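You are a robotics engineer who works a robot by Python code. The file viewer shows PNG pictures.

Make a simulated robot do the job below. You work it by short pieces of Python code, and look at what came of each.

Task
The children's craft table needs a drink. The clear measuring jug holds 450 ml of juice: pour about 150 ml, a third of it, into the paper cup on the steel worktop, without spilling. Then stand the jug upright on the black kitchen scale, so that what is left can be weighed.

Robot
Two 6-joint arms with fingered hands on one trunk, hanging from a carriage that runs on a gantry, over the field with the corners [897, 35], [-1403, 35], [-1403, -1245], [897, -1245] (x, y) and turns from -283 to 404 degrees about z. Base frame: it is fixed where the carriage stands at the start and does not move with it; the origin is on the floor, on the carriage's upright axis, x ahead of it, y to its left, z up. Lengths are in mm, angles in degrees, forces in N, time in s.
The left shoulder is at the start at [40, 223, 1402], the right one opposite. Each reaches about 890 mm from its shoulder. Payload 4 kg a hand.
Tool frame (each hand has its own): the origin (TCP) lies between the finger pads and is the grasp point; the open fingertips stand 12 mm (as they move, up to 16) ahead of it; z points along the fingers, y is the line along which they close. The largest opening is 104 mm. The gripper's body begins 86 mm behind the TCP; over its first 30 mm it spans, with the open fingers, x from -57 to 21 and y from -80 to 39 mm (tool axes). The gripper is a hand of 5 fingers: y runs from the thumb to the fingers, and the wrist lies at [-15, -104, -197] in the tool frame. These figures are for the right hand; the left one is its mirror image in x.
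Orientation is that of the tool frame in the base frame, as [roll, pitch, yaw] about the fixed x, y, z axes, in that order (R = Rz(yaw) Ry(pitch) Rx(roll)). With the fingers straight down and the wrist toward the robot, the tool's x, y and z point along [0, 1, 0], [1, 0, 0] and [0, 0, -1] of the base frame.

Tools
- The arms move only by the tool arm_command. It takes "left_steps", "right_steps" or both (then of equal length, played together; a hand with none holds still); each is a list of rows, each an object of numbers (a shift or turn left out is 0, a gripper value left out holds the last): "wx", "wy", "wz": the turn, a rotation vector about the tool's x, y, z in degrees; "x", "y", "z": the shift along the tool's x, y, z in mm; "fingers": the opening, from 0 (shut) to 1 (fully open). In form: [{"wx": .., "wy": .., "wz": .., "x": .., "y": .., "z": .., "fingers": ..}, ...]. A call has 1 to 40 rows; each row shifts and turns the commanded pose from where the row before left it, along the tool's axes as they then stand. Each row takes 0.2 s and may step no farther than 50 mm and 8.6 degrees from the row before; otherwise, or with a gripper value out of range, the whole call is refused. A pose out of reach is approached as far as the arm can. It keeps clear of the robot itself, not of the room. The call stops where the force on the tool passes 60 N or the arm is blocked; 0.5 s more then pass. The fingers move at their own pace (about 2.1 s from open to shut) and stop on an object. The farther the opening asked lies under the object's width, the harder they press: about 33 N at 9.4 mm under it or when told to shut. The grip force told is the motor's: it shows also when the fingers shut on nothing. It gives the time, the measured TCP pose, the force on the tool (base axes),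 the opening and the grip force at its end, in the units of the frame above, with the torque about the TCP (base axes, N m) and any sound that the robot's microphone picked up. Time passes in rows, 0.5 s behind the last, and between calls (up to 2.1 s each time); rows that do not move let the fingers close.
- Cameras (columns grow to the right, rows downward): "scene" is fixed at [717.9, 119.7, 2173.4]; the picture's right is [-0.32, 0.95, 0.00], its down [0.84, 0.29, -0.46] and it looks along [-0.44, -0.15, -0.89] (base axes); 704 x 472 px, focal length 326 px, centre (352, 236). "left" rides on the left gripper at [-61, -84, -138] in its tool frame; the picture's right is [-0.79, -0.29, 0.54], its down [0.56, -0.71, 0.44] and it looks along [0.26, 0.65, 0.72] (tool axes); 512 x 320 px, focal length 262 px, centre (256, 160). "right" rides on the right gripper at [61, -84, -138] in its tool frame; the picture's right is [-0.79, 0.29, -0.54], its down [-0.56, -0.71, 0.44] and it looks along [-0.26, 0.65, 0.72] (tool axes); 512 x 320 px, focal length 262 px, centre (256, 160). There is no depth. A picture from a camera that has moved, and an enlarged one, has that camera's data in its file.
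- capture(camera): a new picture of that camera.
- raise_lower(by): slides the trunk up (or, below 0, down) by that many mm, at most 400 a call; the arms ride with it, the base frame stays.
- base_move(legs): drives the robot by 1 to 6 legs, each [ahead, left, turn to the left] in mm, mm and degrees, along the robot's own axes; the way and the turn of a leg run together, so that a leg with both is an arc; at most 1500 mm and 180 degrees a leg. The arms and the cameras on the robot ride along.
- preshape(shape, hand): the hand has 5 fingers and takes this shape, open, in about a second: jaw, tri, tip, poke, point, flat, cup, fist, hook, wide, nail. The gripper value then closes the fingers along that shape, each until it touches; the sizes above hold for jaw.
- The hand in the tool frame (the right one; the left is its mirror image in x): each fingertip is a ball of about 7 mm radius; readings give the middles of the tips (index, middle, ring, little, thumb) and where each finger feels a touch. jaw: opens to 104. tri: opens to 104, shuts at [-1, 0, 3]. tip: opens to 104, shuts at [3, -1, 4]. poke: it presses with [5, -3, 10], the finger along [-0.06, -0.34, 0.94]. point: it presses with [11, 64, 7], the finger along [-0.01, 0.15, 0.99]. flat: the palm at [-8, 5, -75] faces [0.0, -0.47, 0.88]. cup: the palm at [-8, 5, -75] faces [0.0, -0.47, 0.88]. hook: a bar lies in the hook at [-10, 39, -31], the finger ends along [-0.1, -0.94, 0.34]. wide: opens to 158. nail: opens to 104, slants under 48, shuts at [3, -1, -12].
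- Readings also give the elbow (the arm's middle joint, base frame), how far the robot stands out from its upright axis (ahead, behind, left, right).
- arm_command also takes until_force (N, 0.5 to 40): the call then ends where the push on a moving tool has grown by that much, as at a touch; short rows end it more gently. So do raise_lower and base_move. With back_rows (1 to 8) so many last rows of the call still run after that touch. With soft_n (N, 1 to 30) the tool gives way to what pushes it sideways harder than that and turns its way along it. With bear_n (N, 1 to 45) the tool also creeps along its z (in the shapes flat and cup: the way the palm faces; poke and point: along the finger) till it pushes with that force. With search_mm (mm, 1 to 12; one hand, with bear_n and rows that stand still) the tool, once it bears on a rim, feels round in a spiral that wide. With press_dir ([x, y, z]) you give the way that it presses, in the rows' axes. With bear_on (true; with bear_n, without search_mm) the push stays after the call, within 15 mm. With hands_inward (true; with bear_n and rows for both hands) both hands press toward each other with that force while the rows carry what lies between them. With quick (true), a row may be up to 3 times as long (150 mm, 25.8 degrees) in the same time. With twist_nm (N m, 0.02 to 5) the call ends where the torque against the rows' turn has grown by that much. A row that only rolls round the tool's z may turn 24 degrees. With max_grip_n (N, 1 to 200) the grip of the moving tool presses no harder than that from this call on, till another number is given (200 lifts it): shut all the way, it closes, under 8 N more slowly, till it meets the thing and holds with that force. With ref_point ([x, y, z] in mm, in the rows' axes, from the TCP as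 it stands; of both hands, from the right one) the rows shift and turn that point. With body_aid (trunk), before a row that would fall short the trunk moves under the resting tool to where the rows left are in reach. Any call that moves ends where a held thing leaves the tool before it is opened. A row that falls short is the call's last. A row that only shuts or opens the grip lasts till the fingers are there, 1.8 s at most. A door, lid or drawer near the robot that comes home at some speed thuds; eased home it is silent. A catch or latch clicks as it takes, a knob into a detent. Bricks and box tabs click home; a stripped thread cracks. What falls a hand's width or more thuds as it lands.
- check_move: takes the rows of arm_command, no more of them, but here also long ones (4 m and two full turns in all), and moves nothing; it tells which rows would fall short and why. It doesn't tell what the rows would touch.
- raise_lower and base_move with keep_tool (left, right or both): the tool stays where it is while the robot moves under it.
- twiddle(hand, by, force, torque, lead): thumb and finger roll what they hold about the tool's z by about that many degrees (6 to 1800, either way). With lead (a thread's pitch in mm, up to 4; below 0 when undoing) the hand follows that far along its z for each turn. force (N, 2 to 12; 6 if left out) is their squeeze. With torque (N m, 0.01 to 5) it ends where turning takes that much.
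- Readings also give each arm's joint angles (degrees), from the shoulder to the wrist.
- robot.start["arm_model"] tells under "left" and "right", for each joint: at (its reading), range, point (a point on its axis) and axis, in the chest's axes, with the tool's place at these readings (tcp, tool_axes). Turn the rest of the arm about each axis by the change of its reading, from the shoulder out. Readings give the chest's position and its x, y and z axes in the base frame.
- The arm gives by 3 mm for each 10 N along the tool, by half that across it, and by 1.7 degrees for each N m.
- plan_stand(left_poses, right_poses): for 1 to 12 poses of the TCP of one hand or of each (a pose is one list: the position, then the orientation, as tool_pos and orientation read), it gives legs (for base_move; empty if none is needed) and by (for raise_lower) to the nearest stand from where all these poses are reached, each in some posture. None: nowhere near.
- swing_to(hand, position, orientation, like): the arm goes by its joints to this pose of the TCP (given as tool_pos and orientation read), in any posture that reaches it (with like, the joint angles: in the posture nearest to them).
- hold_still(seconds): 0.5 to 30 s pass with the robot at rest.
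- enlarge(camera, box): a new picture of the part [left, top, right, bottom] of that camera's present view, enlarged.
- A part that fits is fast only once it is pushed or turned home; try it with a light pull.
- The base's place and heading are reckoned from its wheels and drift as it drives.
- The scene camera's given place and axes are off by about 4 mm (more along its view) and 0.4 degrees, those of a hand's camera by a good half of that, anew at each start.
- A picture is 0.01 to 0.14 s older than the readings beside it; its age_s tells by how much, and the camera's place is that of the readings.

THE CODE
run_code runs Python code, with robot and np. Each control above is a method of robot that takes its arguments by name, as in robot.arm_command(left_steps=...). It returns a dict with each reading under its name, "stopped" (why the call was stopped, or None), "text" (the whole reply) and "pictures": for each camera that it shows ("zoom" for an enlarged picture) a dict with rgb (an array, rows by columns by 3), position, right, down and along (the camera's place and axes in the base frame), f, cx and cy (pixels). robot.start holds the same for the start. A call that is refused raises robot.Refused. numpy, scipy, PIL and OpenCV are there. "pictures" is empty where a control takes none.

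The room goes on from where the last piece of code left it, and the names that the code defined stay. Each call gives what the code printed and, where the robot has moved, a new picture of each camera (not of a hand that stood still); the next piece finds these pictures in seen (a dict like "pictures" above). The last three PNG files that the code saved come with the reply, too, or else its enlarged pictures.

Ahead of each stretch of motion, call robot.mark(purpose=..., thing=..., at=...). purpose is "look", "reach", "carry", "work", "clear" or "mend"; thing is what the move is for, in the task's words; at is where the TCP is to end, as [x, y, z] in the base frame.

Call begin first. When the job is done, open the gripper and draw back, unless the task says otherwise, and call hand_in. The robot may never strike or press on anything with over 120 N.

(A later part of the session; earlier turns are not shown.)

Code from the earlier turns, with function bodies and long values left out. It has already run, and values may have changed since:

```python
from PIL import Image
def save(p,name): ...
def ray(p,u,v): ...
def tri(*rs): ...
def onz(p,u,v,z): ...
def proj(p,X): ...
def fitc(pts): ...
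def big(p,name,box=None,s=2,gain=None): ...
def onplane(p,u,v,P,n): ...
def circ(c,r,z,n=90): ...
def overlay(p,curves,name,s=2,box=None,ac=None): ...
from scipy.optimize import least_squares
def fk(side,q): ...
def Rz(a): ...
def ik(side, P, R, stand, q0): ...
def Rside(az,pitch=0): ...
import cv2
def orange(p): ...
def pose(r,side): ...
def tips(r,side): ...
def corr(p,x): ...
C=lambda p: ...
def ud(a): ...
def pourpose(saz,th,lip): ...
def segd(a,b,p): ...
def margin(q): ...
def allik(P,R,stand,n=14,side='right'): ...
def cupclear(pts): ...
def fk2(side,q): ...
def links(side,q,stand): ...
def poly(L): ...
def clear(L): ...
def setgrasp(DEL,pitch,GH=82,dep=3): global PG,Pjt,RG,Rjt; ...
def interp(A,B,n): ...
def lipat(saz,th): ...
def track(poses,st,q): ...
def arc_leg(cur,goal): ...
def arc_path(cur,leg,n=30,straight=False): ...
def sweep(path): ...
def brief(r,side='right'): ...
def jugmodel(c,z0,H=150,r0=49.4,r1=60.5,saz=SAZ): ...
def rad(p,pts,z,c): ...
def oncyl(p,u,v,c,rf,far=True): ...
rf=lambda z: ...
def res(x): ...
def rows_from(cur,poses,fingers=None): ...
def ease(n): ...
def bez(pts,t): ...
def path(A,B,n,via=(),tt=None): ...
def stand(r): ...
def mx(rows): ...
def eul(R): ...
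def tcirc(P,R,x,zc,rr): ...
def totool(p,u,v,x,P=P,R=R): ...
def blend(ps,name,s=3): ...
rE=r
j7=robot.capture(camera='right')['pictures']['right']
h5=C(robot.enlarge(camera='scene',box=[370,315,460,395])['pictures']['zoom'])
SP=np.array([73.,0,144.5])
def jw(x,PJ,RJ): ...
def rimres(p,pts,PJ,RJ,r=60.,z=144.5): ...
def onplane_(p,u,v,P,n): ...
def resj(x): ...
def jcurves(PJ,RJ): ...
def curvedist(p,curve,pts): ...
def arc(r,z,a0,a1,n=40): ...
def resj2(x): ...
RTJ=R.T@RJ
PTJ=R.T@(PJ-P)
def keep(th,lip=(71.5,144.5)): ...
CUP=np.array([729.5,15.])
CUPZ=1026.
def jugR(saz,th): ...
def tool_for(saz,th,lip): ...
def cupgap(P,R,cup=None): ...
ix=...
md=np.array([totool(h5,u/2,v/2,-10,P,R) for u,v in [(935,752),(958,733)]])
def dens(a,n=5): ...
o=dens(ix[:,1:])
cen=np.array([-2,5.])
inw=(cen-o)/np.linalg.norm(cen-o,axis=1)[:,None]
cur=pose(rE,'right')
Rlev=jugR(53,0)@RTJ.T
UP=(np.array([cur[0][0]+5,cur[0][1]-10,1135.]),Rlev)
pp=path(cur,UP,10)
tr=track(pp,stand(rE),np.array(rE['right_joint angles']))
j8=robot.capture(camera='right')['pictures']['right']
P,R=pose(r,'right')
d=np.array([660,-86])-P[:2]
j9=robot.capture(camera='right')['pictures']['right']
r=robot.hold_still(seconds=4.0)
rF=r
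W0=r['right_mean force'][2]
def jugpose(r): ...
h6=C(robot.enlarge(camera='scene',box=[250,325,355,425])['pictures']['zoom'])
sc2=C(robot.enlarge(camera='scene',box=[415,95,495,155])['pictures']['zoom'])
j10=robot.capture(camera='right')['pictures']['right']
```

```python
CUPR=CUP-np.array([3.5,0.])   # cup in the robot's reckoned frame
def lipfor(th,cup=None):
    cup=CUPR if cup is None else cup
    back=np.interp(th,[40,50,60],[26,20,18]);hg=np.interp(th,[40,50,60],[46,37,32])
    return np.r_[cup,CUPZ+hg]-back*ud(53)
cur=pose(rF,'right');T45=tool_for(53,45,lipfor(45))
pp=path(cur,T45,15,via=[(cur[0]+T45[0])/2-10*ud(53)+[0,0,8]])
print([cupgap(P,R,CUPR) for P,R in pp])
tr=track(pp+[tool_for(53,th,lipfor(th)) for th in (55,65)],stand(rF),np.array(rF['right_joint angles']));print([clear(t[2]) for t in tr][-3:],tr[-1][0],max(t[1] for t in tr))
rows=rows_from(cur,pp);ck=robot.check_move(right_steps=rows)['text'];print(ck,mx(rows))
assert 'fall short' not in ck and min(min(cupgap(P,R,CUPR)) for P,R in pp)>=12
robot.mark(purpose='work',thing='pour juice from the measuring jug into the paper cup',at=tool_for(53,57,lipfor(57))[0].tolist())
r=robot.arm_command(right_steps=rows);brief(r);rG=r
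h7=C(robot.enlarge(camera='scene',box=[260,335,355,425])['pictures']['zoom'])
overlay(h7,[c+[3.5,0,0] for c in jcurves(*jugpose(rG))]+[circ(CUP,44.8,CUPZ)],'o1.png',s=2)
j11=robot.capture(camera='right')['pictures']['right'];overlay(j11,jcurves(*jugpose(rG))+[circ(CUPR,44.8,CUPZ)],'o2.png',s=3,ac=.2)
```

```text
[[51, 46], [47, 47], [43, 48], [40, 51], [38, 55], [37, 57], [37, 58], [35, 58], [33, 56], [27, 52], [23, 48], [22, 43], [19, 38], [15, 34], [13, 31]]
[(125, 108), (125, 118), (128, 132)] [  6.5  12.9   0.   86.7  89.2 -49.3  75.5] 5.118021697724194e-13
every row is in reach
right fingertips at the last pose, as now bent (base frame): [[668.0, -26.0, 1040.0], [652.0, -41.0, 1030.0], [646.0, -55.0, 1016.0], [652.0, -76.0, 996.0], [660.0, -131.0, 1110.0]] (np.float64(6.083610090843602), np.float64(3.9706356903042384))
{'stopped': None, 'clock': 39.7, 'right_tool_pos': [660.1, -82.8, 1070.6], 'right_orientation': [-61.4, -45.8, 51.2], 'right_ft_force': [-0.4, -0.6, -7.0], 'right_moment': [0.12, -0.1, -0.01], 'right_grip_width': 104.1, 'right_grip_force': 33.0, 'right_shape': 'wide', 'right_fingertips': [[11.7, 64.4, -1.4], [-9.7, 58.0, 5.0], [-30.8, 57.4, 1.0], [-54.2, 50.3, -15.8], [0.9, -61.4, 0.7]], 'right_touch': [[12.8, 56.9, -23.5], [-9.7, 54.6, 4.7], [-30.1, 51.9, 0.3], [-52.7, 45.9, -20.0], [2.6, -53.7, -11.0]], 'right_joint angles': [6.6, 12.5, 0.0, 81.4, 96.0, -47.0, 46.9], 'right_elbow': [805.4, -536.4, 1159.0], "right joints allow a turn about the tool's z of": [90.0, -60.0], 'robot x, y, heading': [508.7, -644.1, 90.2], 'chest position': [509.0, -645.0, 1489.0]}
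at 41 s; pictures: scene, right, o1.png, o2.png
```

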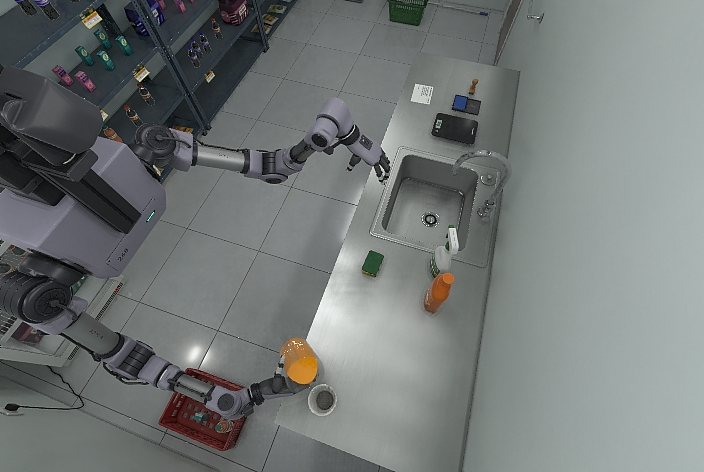

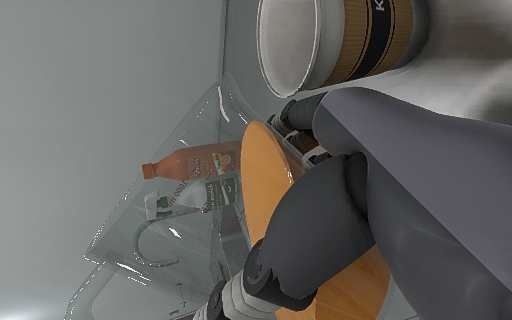

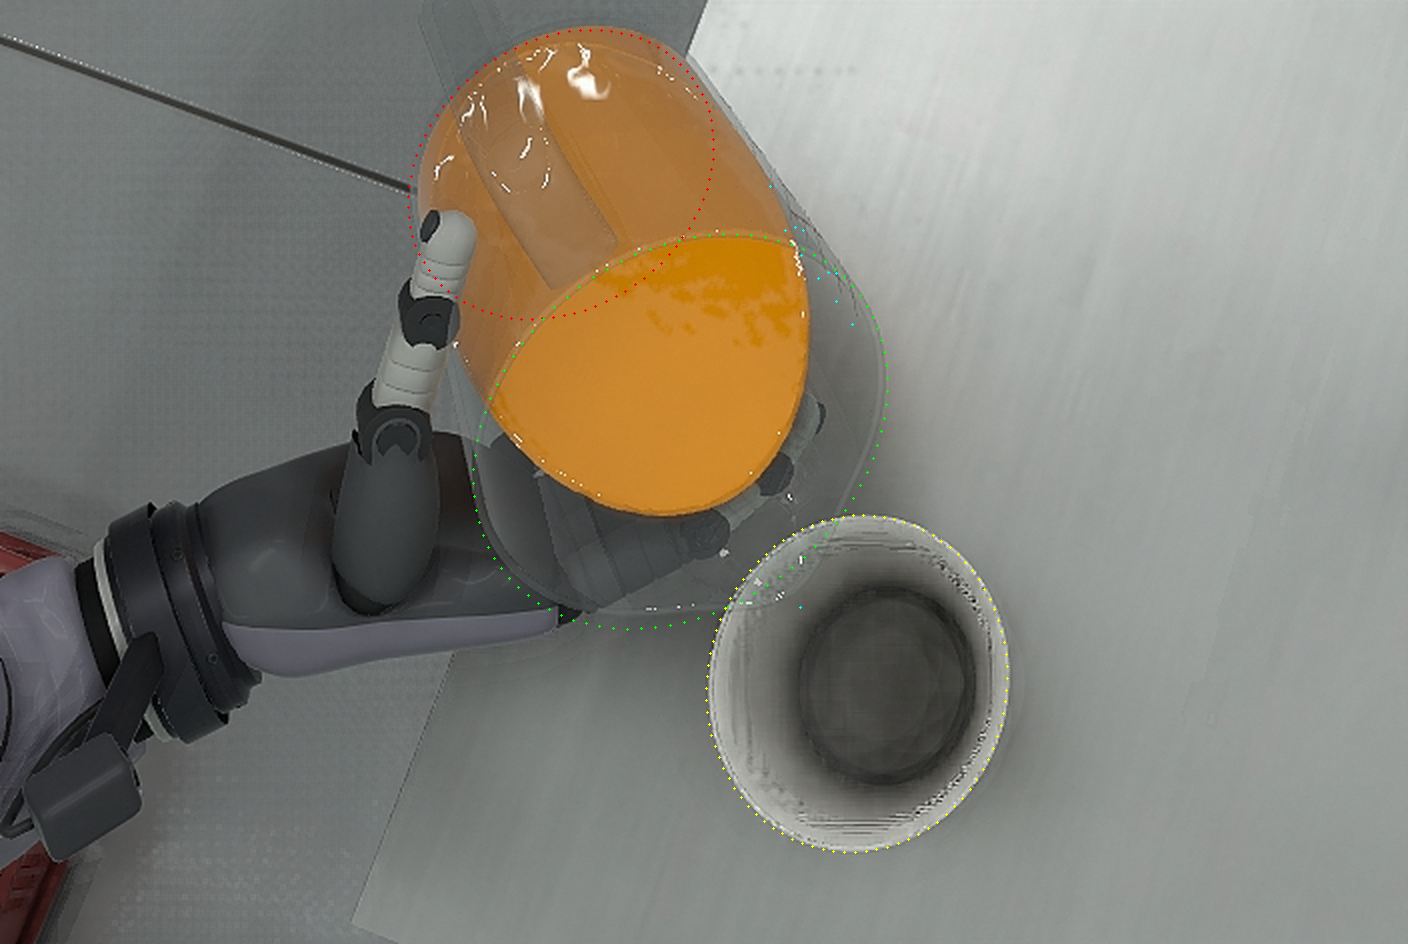

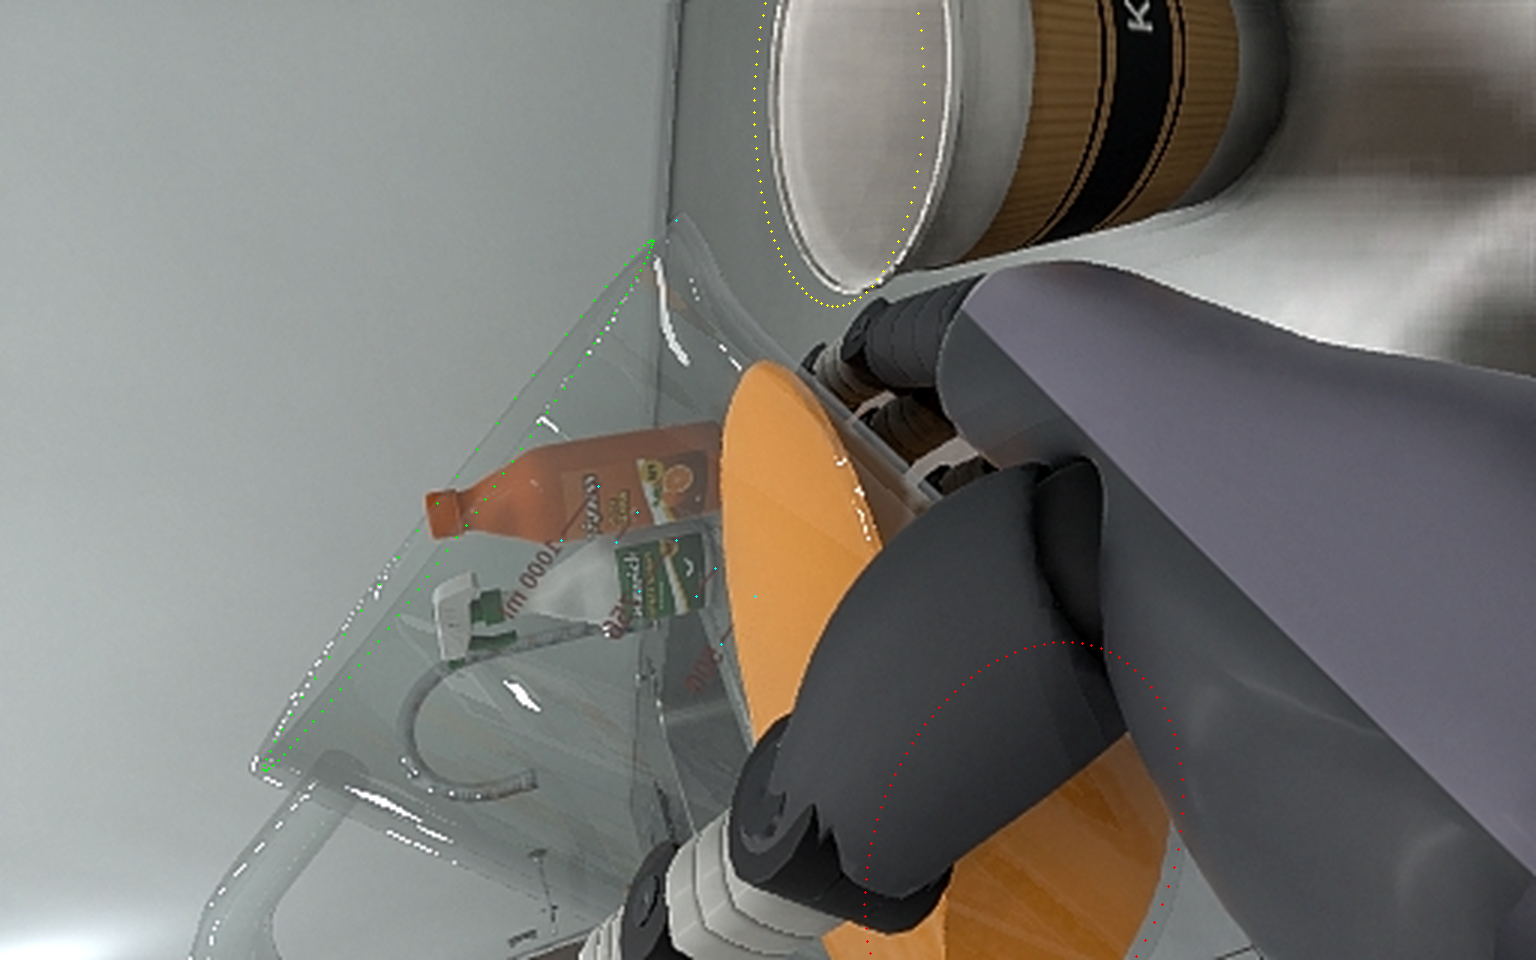

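```python
e1=robot.enlarge(camera='right',box=[180,0,380,190])['pictures']['zoom']
overlay(e1,[],'o1.png',s=3,ac=.2)
e2=C(robot.enlarge(camera='scene',box=[280,365,344,420])['pictures']['zoom'])
a=e2['rgb'].astype(float);g=a.mean(2);g=np.clip(128+6*(g-cv2.GaussianBlur(g,(0,0),8)),0,255).astype('uint8')
Image.fromarray(g).resize((1408,944),Image.LANCZOS).save('o2.png')
print(e1['f'],e1['cx'],e1['cy'],e2['f'])
```

```text
440.8 215.6 269.5 2796.5
at 45 s; pictures: o1.png, o2.png
```

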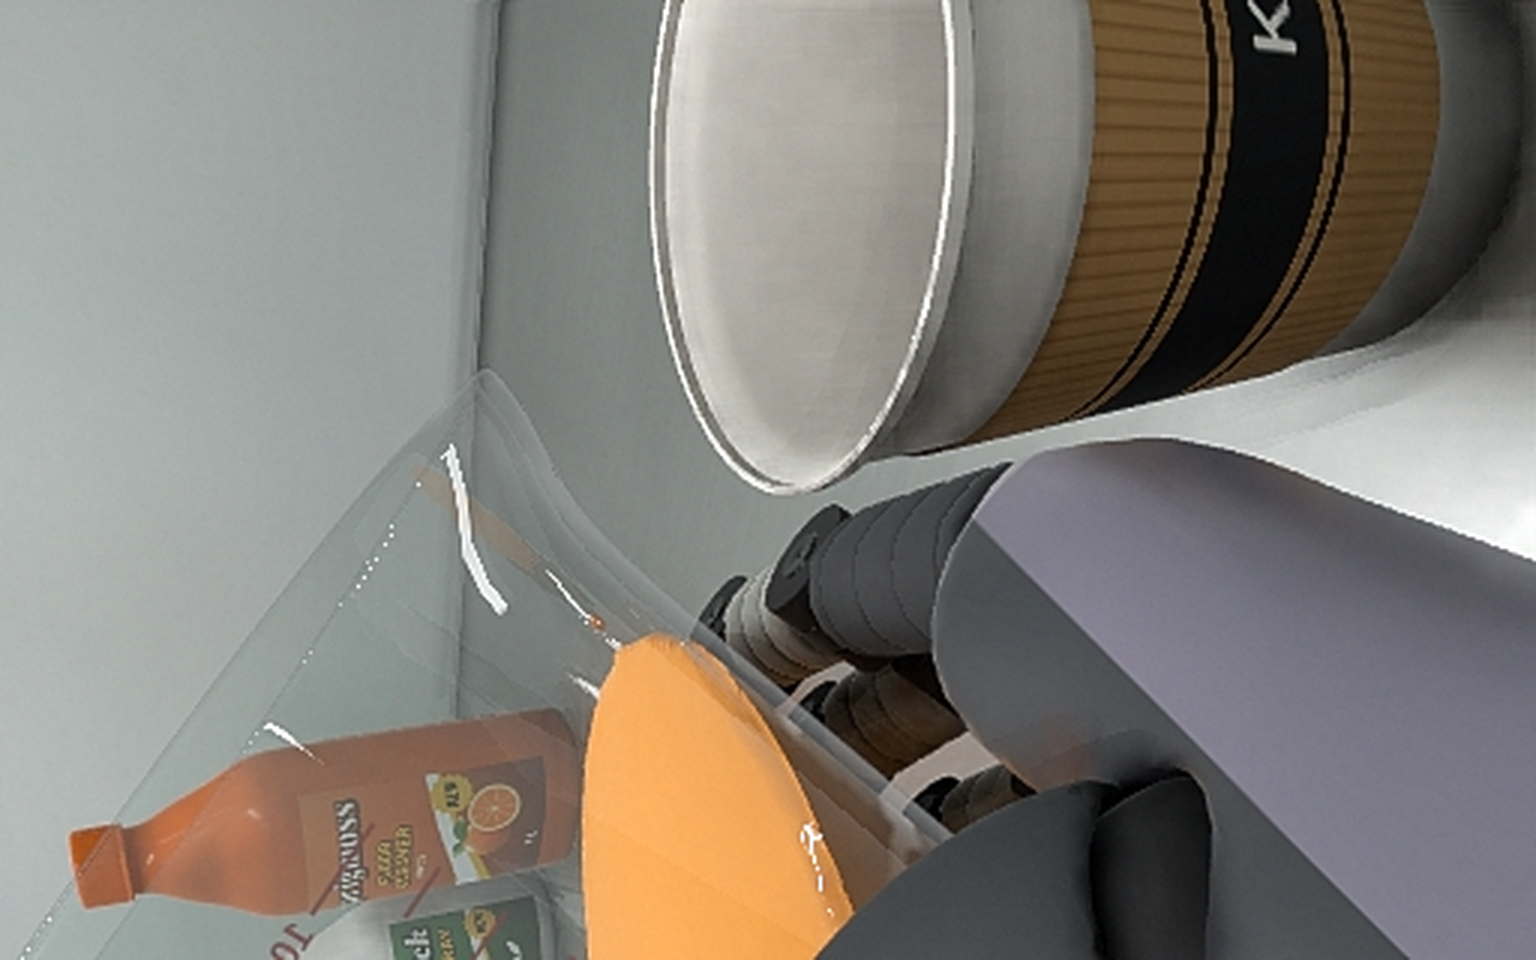

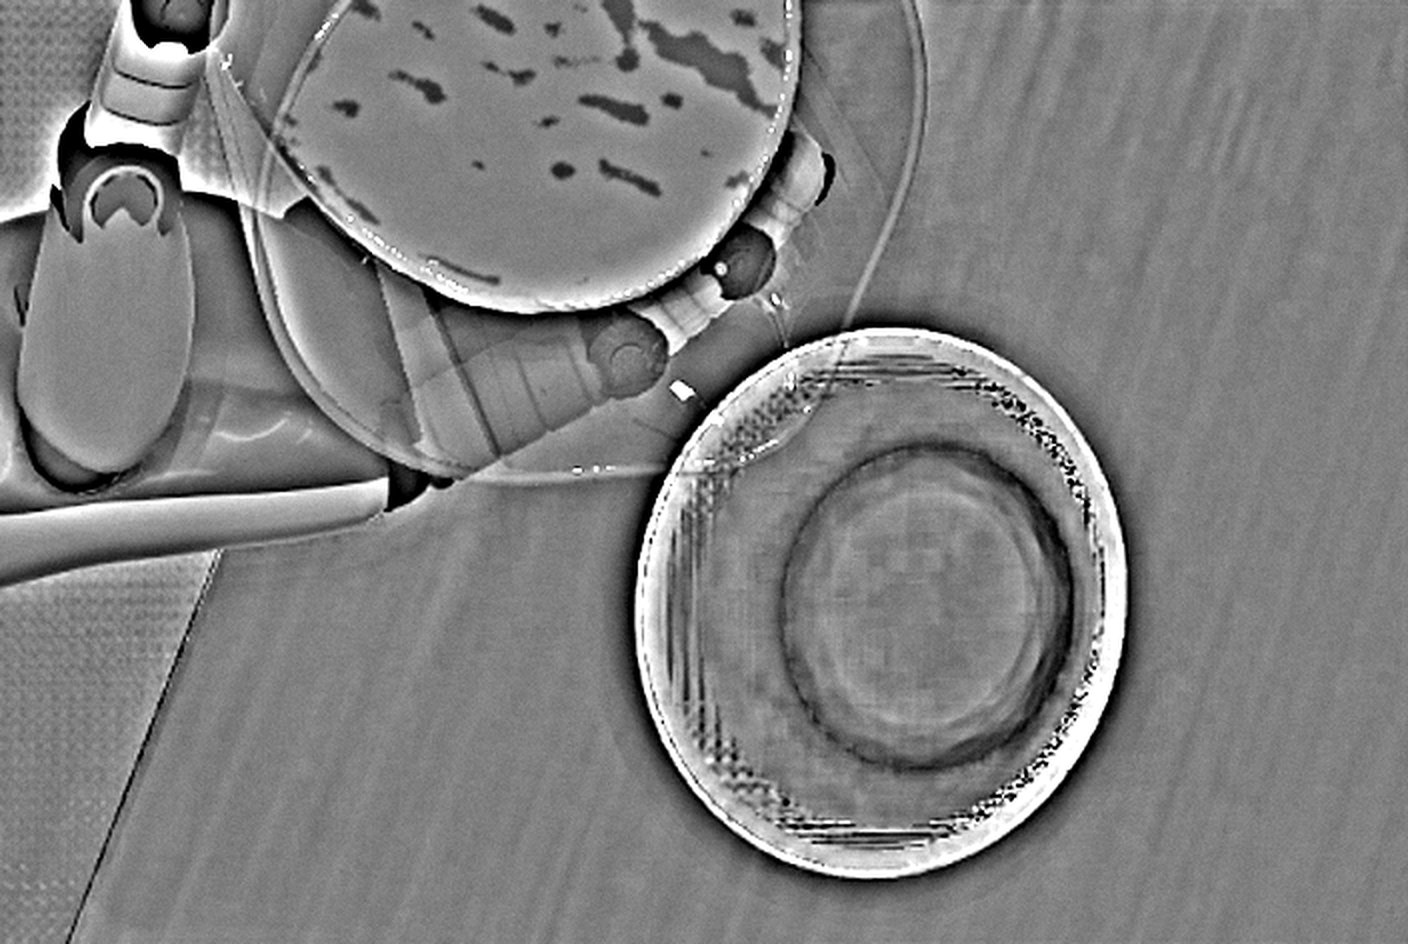

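```python
cupR=np.array([(668,5),(655,90),(652,180),(662,280),(690,380),(735,455),(790,491),(850,468),(900,380),(935,260),(952,130),(948,5)])/3
def resc(x): return np.r_[curvedist(e1,circ(x[:2],x[3],x[2],200),cupR),(x[3]-44)*1.5]
s=least_squares(resc,[726,15,1022,44]);print('cup in hand cam',s.x,s.fun)
CUPH=s.x.copy()
baseC=np.array([(1518,5),(1524,80),(1515,160),(1485,240),(1440,305)])/3
print('cup base',[ (rr,least_squares(lambda x:curvedist(e1,circ(CUPH[:2],rr,x[0],200),baseC),[911]).x) for rr in (30,31,32)])
PJ,RJ=jugpose(rG);lipm=PJ+RJ@SP;print('lip model',lipm,'tilt',np.degrees(np.arccos(RJ[2,2])))
cs_=fitc([onz(e2,u/2,v/2,1021) for u,v in [(895,327),(1000,357),(1085,440),(1127,580),(1090,740),(1000,840),(875,879),(740,830),(660,720),(636,600),(680,460),(780,355)]]);print('cup scene',cs_)
off=np.r_[cs_[0]-CUPH[:2],0];print('scene - robot',off)
o1,d1=ray(e2,790/2,443/2);X,e=tri((o1-off,d1),ray(e1,487/3,371/3));print('lip',X,e,'rel cup: along',(X[:2]-CUPH[:2])@ud(53)[:2],'side',(X[:2]-CUPH[:2])@ud(143)[:2],'up',X[2]-CUPH[2])
LIPM=X
```

```text
cup in hand cam [ 730.6   13.6 1022.2   44. ] [0.3 0.5 0.4 0.1 1.  1.7 0.8 1.8 0.8 1.2 0.3 0.5 0. ]
cup base [(30, array([909.6])), (31, array([911.2])), (32, array([912.7]))]
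lip model [ 712.9   -3.5 1067.8] tilt 44.88274039177265
cup scene (array([728.9,  15.4]), np.float64(44.9), np.float64(0.5))
scene - robot [-1.7  1.8  0. ]
lip [ 713.4   -5.9 1069.2] [0.9, 0.9] rel cup: along -25.964939363383255 side 2.011988102076475 up 46.99449391340022
at 45 s; pictures: none, as the robot has not moved
```

```python
CUPR=CUPH[:2].copy();CUPZ=1022.2;LOFF=LIPM-lipm
def lipfor(th):
    back=np.interp(th,[45,50,57,65],[26,19,16,16]);hg=np.interp(th,[45,50,57,65],[47,39,32,27])
    return np.r_[CUPR,CUPZ+hg]-back*ud(53)-LOFF
print([(th,cupgap(*tool_for(53,th,lipfor(th)),CUPR)) for th in (45,47,50,53,57,60,65)])
def tiltrows(a,b,n):
    ths=a+(b-a)*ease(n);return rows_from(tool_for(53,a,lipfor(a)),[tool_for(53,t,lipfor(t)) for t in ths])
def look(tag=''):
    p=robot.enlarge(camera='right',box=[180,0,380,190])['pictures']['zoom']
    q=C(robot.enlarge(camera='scene',box=[280,365,344,420])['pictures']['zoom'])
    overlay(p,[],'o1%s.png'%tag,s=2,ac=.2);overlay(q,[],'o2%s.png'%tag,s=2);return p,q
assert min(min(cupgap(*tool_for(53,th,lipfor(th)),CUPR)) for th in (45,47,50,53,57))>=9
r=robot.arm_command(right_steps=tiltrows(45,55,12));brief(r);rH=r;TH=55
PJ,RJ=jugpose(r);print('tilt',np.degrees(np.arccos(RJ[2,2])),'lip',PJ+RJ@SP+LOFF)
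p55,q55=look()
```

```text
[(45, [16, 35]), (47, [14, 32]), (50, [10, 28]), (53, [10, 27]), (57, [9, 26]), (60, [10, 26]), (65, [12, 26])]
{'stopped': None, 'clock': 50.5, 'right_tool_pos': [667.4, -73.7, 1074.1], 'right_orientation': [-61.9, -35.7, 51.5], 'right_ft_force': [0.1, 0.7, -5.9], 'right_moment': [0.08, -0.08, -0.03], 'right_grip_width': 103.4, 'right_grip_force': 33.2, 'right_shape': 'wide', 'right_fingertips': [[12.1, 64.9, -2.4], [-9.7, 58.0, 5.0], [-30.8, 56.2, 1.6], [-54.2, 50.3, -15.8], [1.7, -61.8, 0.8]], 'right_touch': [[12.1, 55.3, -23.9], [-10.2, 54.0, 4.0], [-30.8, 52.0, -0.3], [-53.2, 45.0, -20.4], [2.0, -54.3, -11.2]], 'right_joint angles': [7.6, 12.9, 0.0, 81.3, 93.9, -48.4, 59.3], 'right_elbow': [808.9, -527.1, 1159.9], "right joints allow a turn about the tool's z of": [70.0, -70.0], 'robot x, y, heading': [508.7, -644.1, 90.2], 'chest position': [509.1, -645.0, 1489.0]}
tilt 54.989625128418844 lip [ 719.6    1.6 1056. ]
at 52 s; pictures: scene, right, o1.png, o2.png
```

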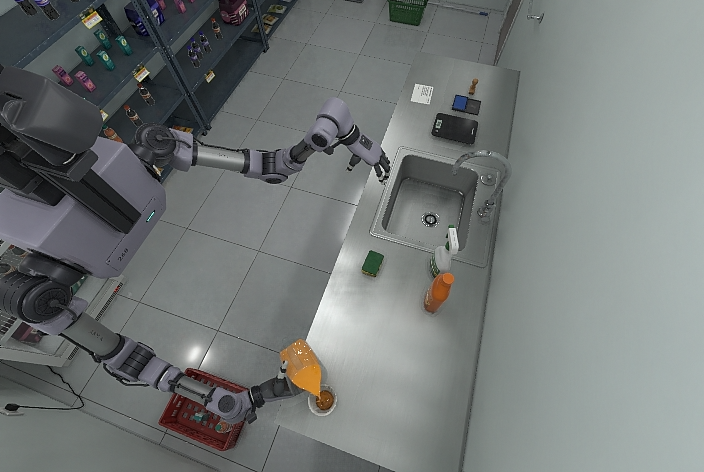

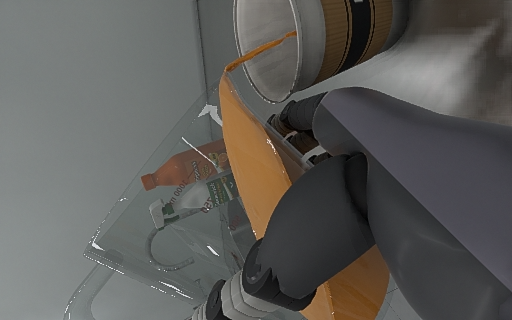

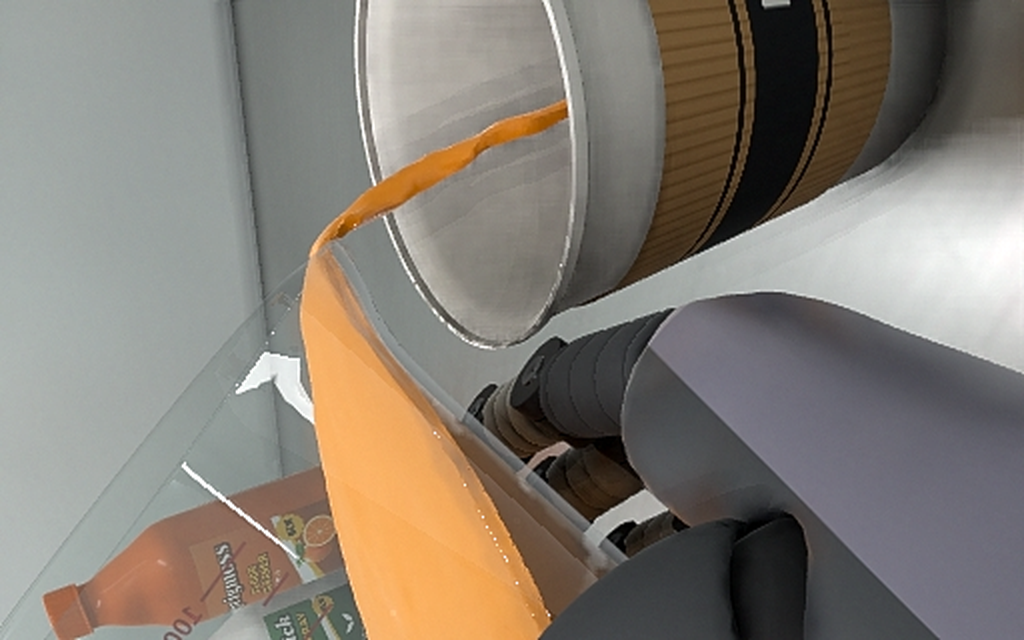

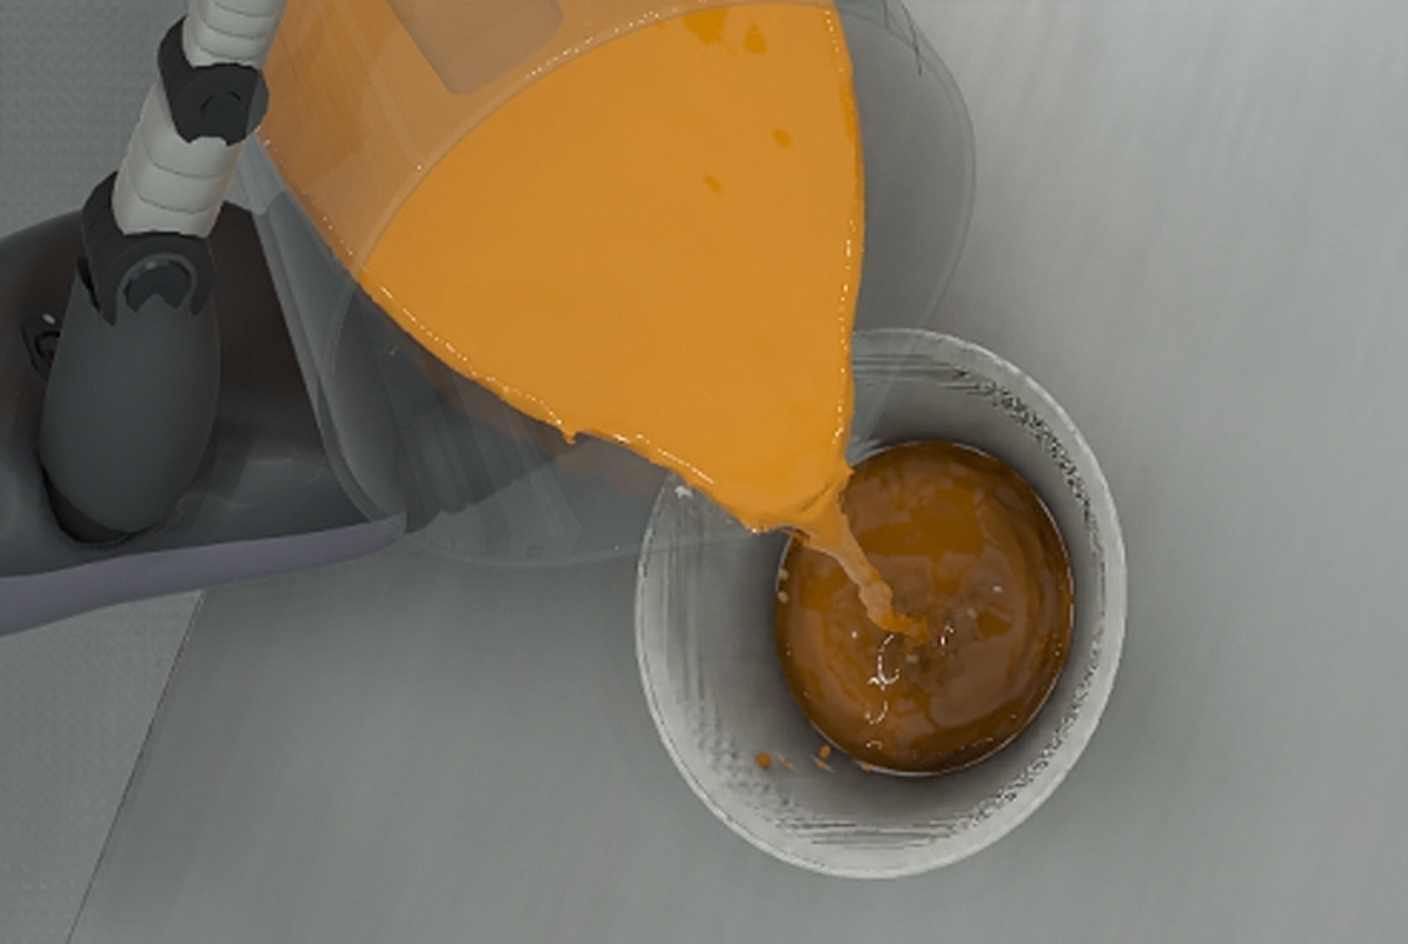

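```python
botpts=[(u/2,v/2) for u,v in [(783,620),(800,520),(860,457),(935,443),(1020,478),(1066,560),(1072,610),(1050,700),(990,757),(920,769),(840,740),(797,685)]]
print('cup floor',[(z,fitc([onz(e2,u,v,z) for u,v in botpts])) for z in (913,917,921)])
CS=cs_[0]
def cuplevel(q):
    a=q['rgb'].astype(float);m=((a[...,0]-a[...,2])/(a.sum(2)+1)>.17)
    pts=[]
    c0=proj(q,np.r_[CS,945])
    for an in np.radians(np.r_[-75:150:5]):
        d=np.array([np.cos(an),np.sin(an)]);rr=np.arange(50,125,.25);xy=c0+rr[:,None]*d-.5
        sat=cv2.remap(((a[...,0]-a[...,2])/(a.sum(2)+1)).astype('float32'),xy[:,0].astype('float32')[None],xy[:,1].astype('float32')[None],cv2.INTER_LINEAR)[0]
        i=np.where(sat<.2)[0]
        if len(i) and i[0]>0: pts.append(c0+rr[i[0]]*d)
    pts=np.array(pts)
    s=least_squares(lambda x:rad(q,pts,x[0],CS)-rcup(x[0]),[940.],loss='soft_l1',f_scale=.3)
    z=s.x[0];f=fitc([onz(q,u,v,z) for u,v in pts])
    zz=np.arange(ZB,z,.05);return round(z,1),round((np.pi*rcup(zz)**2).sum()*.05/1000),f
ZB=916.;RB=fitc([onz(e2,u,v,ZB) for u,v in botpts])[1]
rcup=lambda z:RB+(42.3-RB)*(z-ZB)/(1021-ZB)
print('at 55 first',cuplevel(q55))
r=robot.hold_still(seconds=2.5);print(r['clock'],r['right_mean force'],(r['right_mean force'][2]-W0)/9.81/1.04*1000)
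p,q=look();print(cuplevel(q))
```

```text
cup floor [(913, (array([728.6,  14.6]), np.float64(29.4), np.float64(0.9))), (917, (array([728.6,  14.9]), np.float64(29.3), np.float64(0.9))), (921, (array([728.6,  15.3]), np.float64(29.2), np.float64(0.9)))]
at 55 first (np.float64(915.8), 0, (array([729.1,  14.3]), np.float64(29.7), np.float64(0.7)))
56.9 [-0.05, -0.05, -5.7] 49.00807653101231
(np.float64(927.6), 33, (array([729.1,  13.3]), np.float64(31.0), np.float64(9.8)))
at 58 s; pictures: scene, o1.png, o2.png
```

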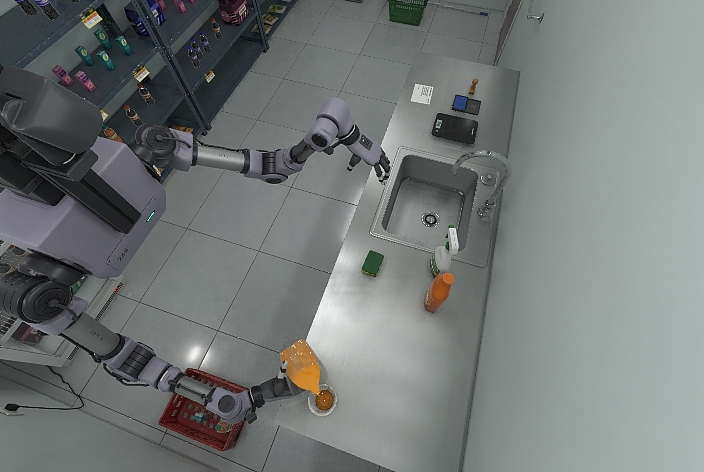

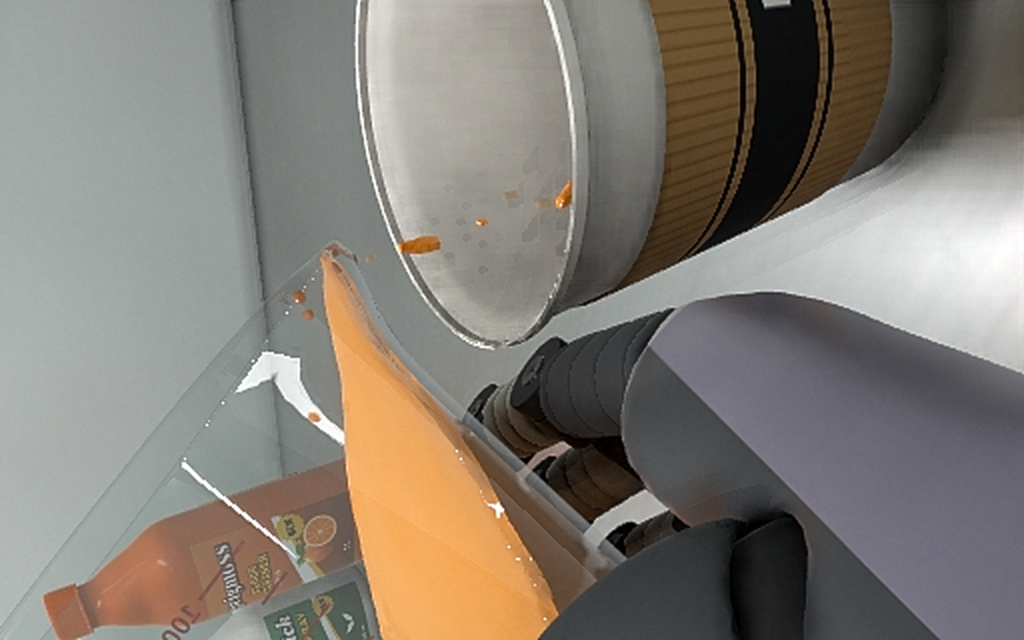

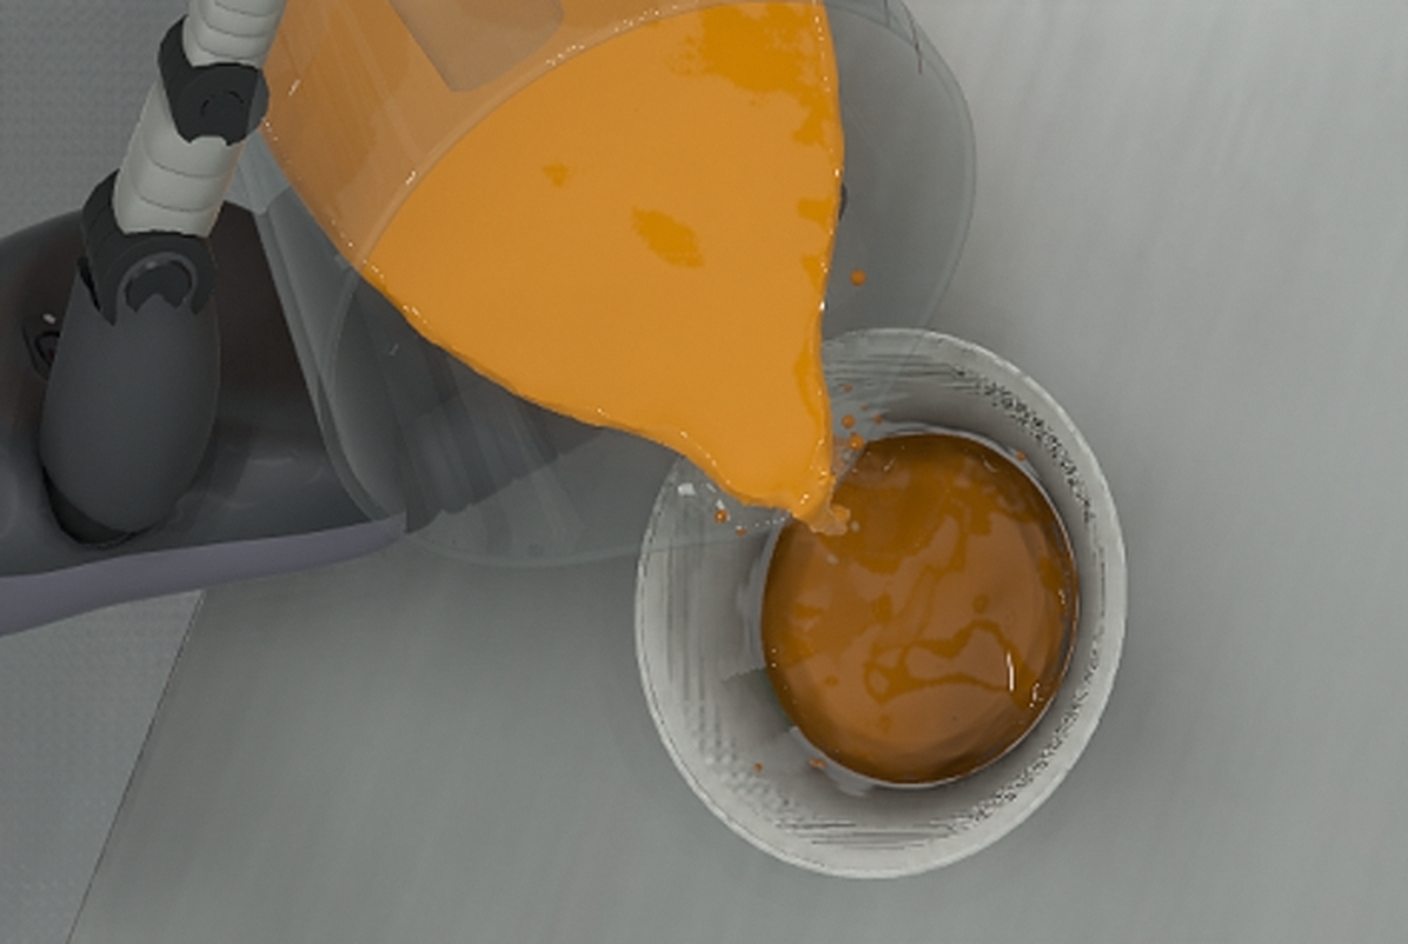

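```python
ZB=913.;RB=29.35
r=robot.arm_command(right_steps=tiltrows(55,59,9));TH=59
PJ,RJ=jugpose(r);print(r['clock'],r['stopped'],'tilt',np.degrees(np.arccos(RJ[2,2])),'lip',PJ+RJ@SP+LOFF)
pa=robot.enlarge(camera='right',box=[180,0,380,190])['pictures']['zoom'];overlay(pa,[],'o0.png',s=2,ac=.2)
r=robot.hold_still(seconds=2.5);print(r['clock'],r['right_mean force'],(r['right_mean force'][2]-W0)/9.81/1.04*1000)
p,q=look();print(cuplevel(q))
```

```text
63.1 None tilt 58.780838159375804 lip [ 720.7    2.3 1053.2]
66.7 [0.02, -0.17, -4.73] 144.08374500117617
(np.float64(952.2), 124, (array([729.8,  15.1]), np.float64(32.7), np.float64(11.3)))
at 68 s; pictures: scene, right, o0.png, o1.png, o2.png
```

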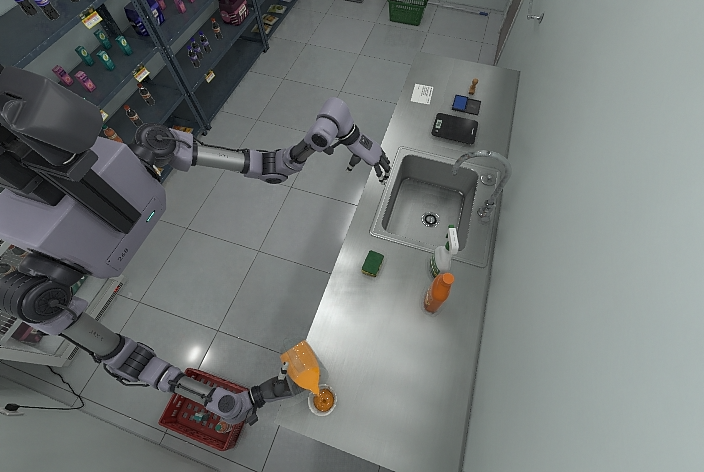

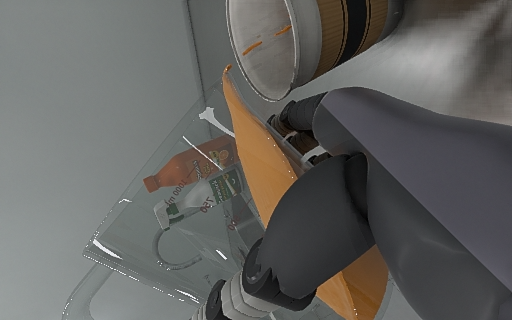

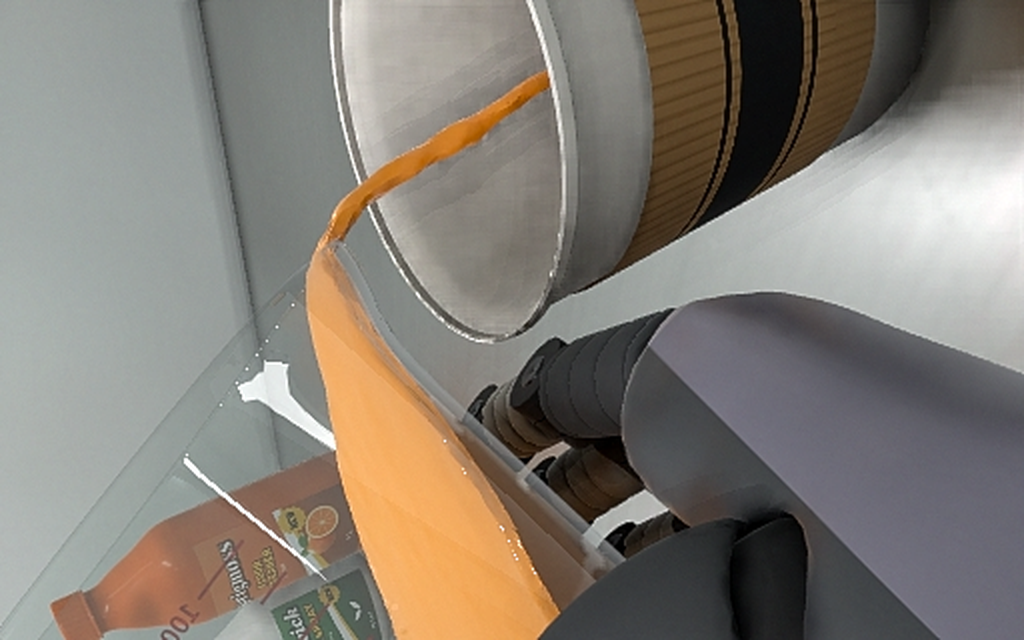

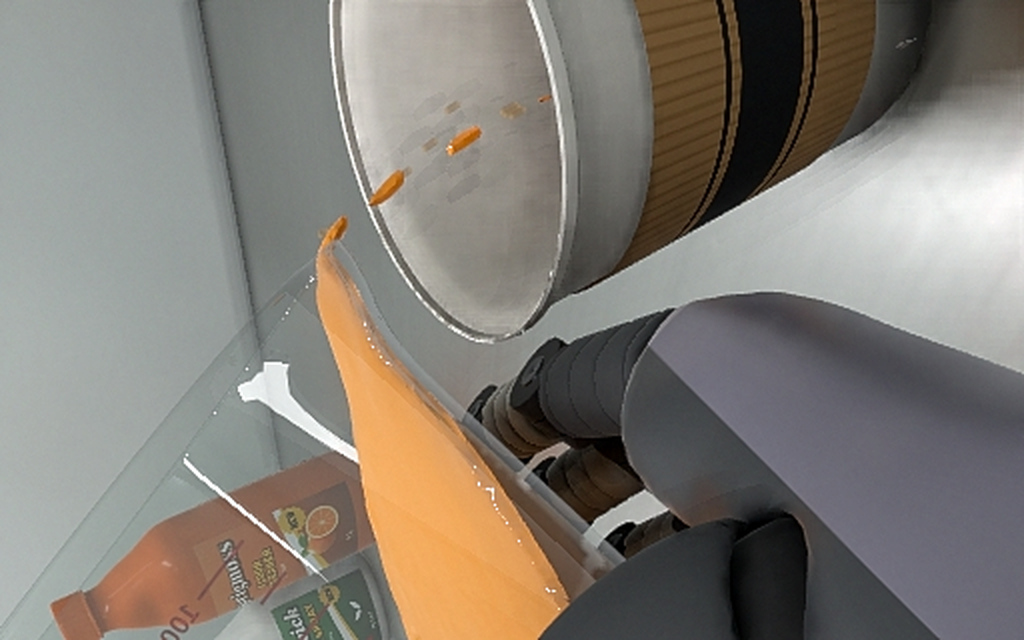

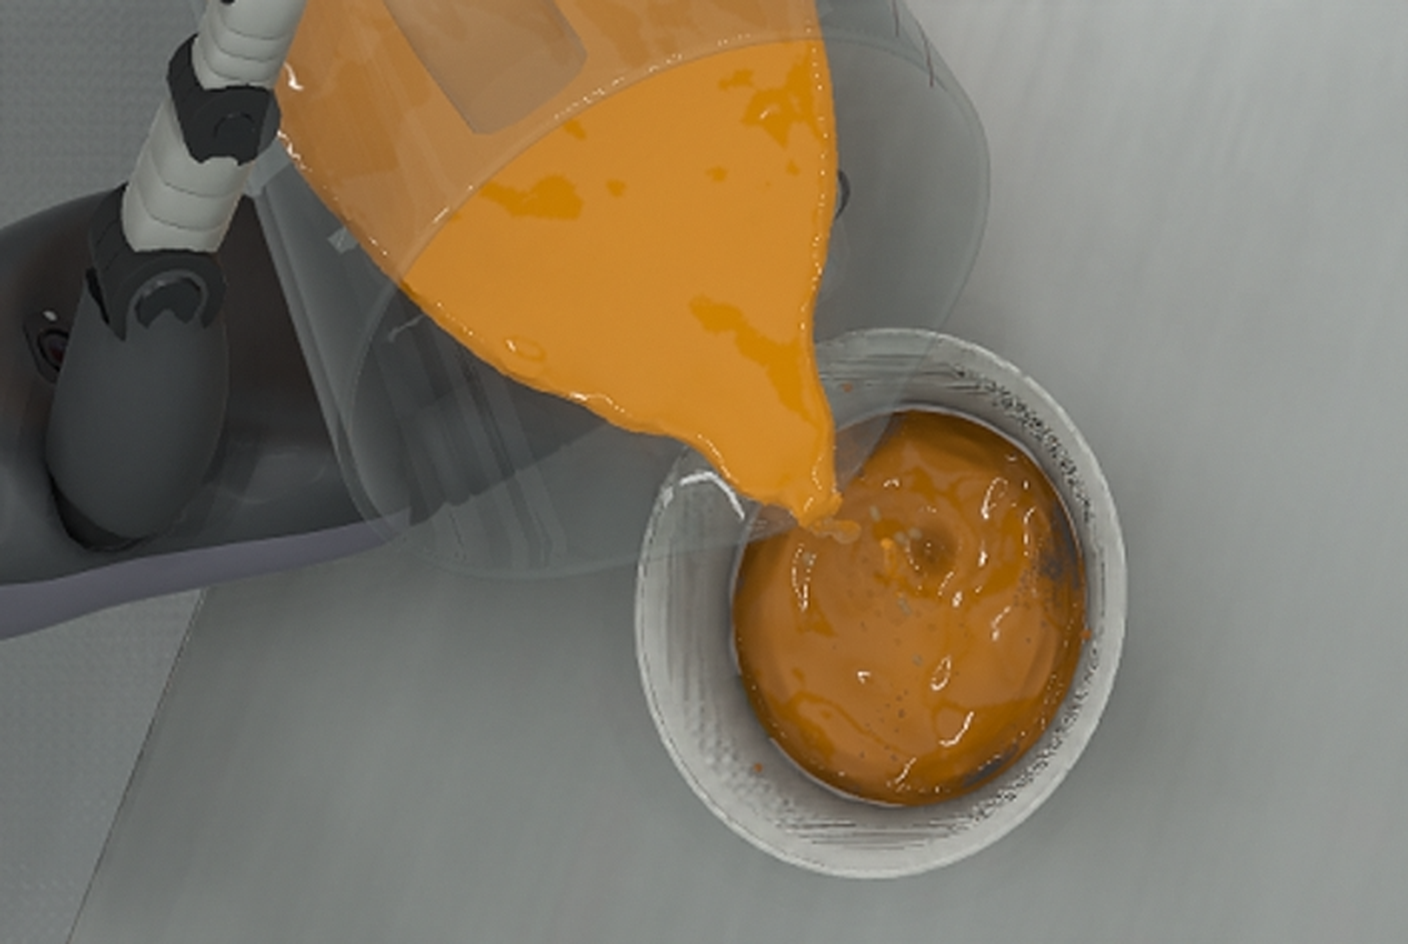

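```python
W0=-(6.08*3+6.2*2+6.2*4)/9
r=robot.hold_still(seconds=4);print(r['clock'],W0,r['right_mean force'],(r['right_mean force'][2]-W0)/9.81/1.04*1000)
p,q=look();print(cuplevel(q));rI=r
zl=cuplevel(q)[0]
overlay(q,[circ(CS,rcup(zl),zl),circ(CS,42.3,1021)],'o2.png',s=2)
```

```text
74.5 -6.16 [-0.11, 0.02, -4.62] 150.9448757155179
(np.float64(955.3), 135, (array([729.2,  15.3]), np.float64(33.8), np.float64(9.7)))
at 76 s; pictures: scene, o1.png, o2.png
```

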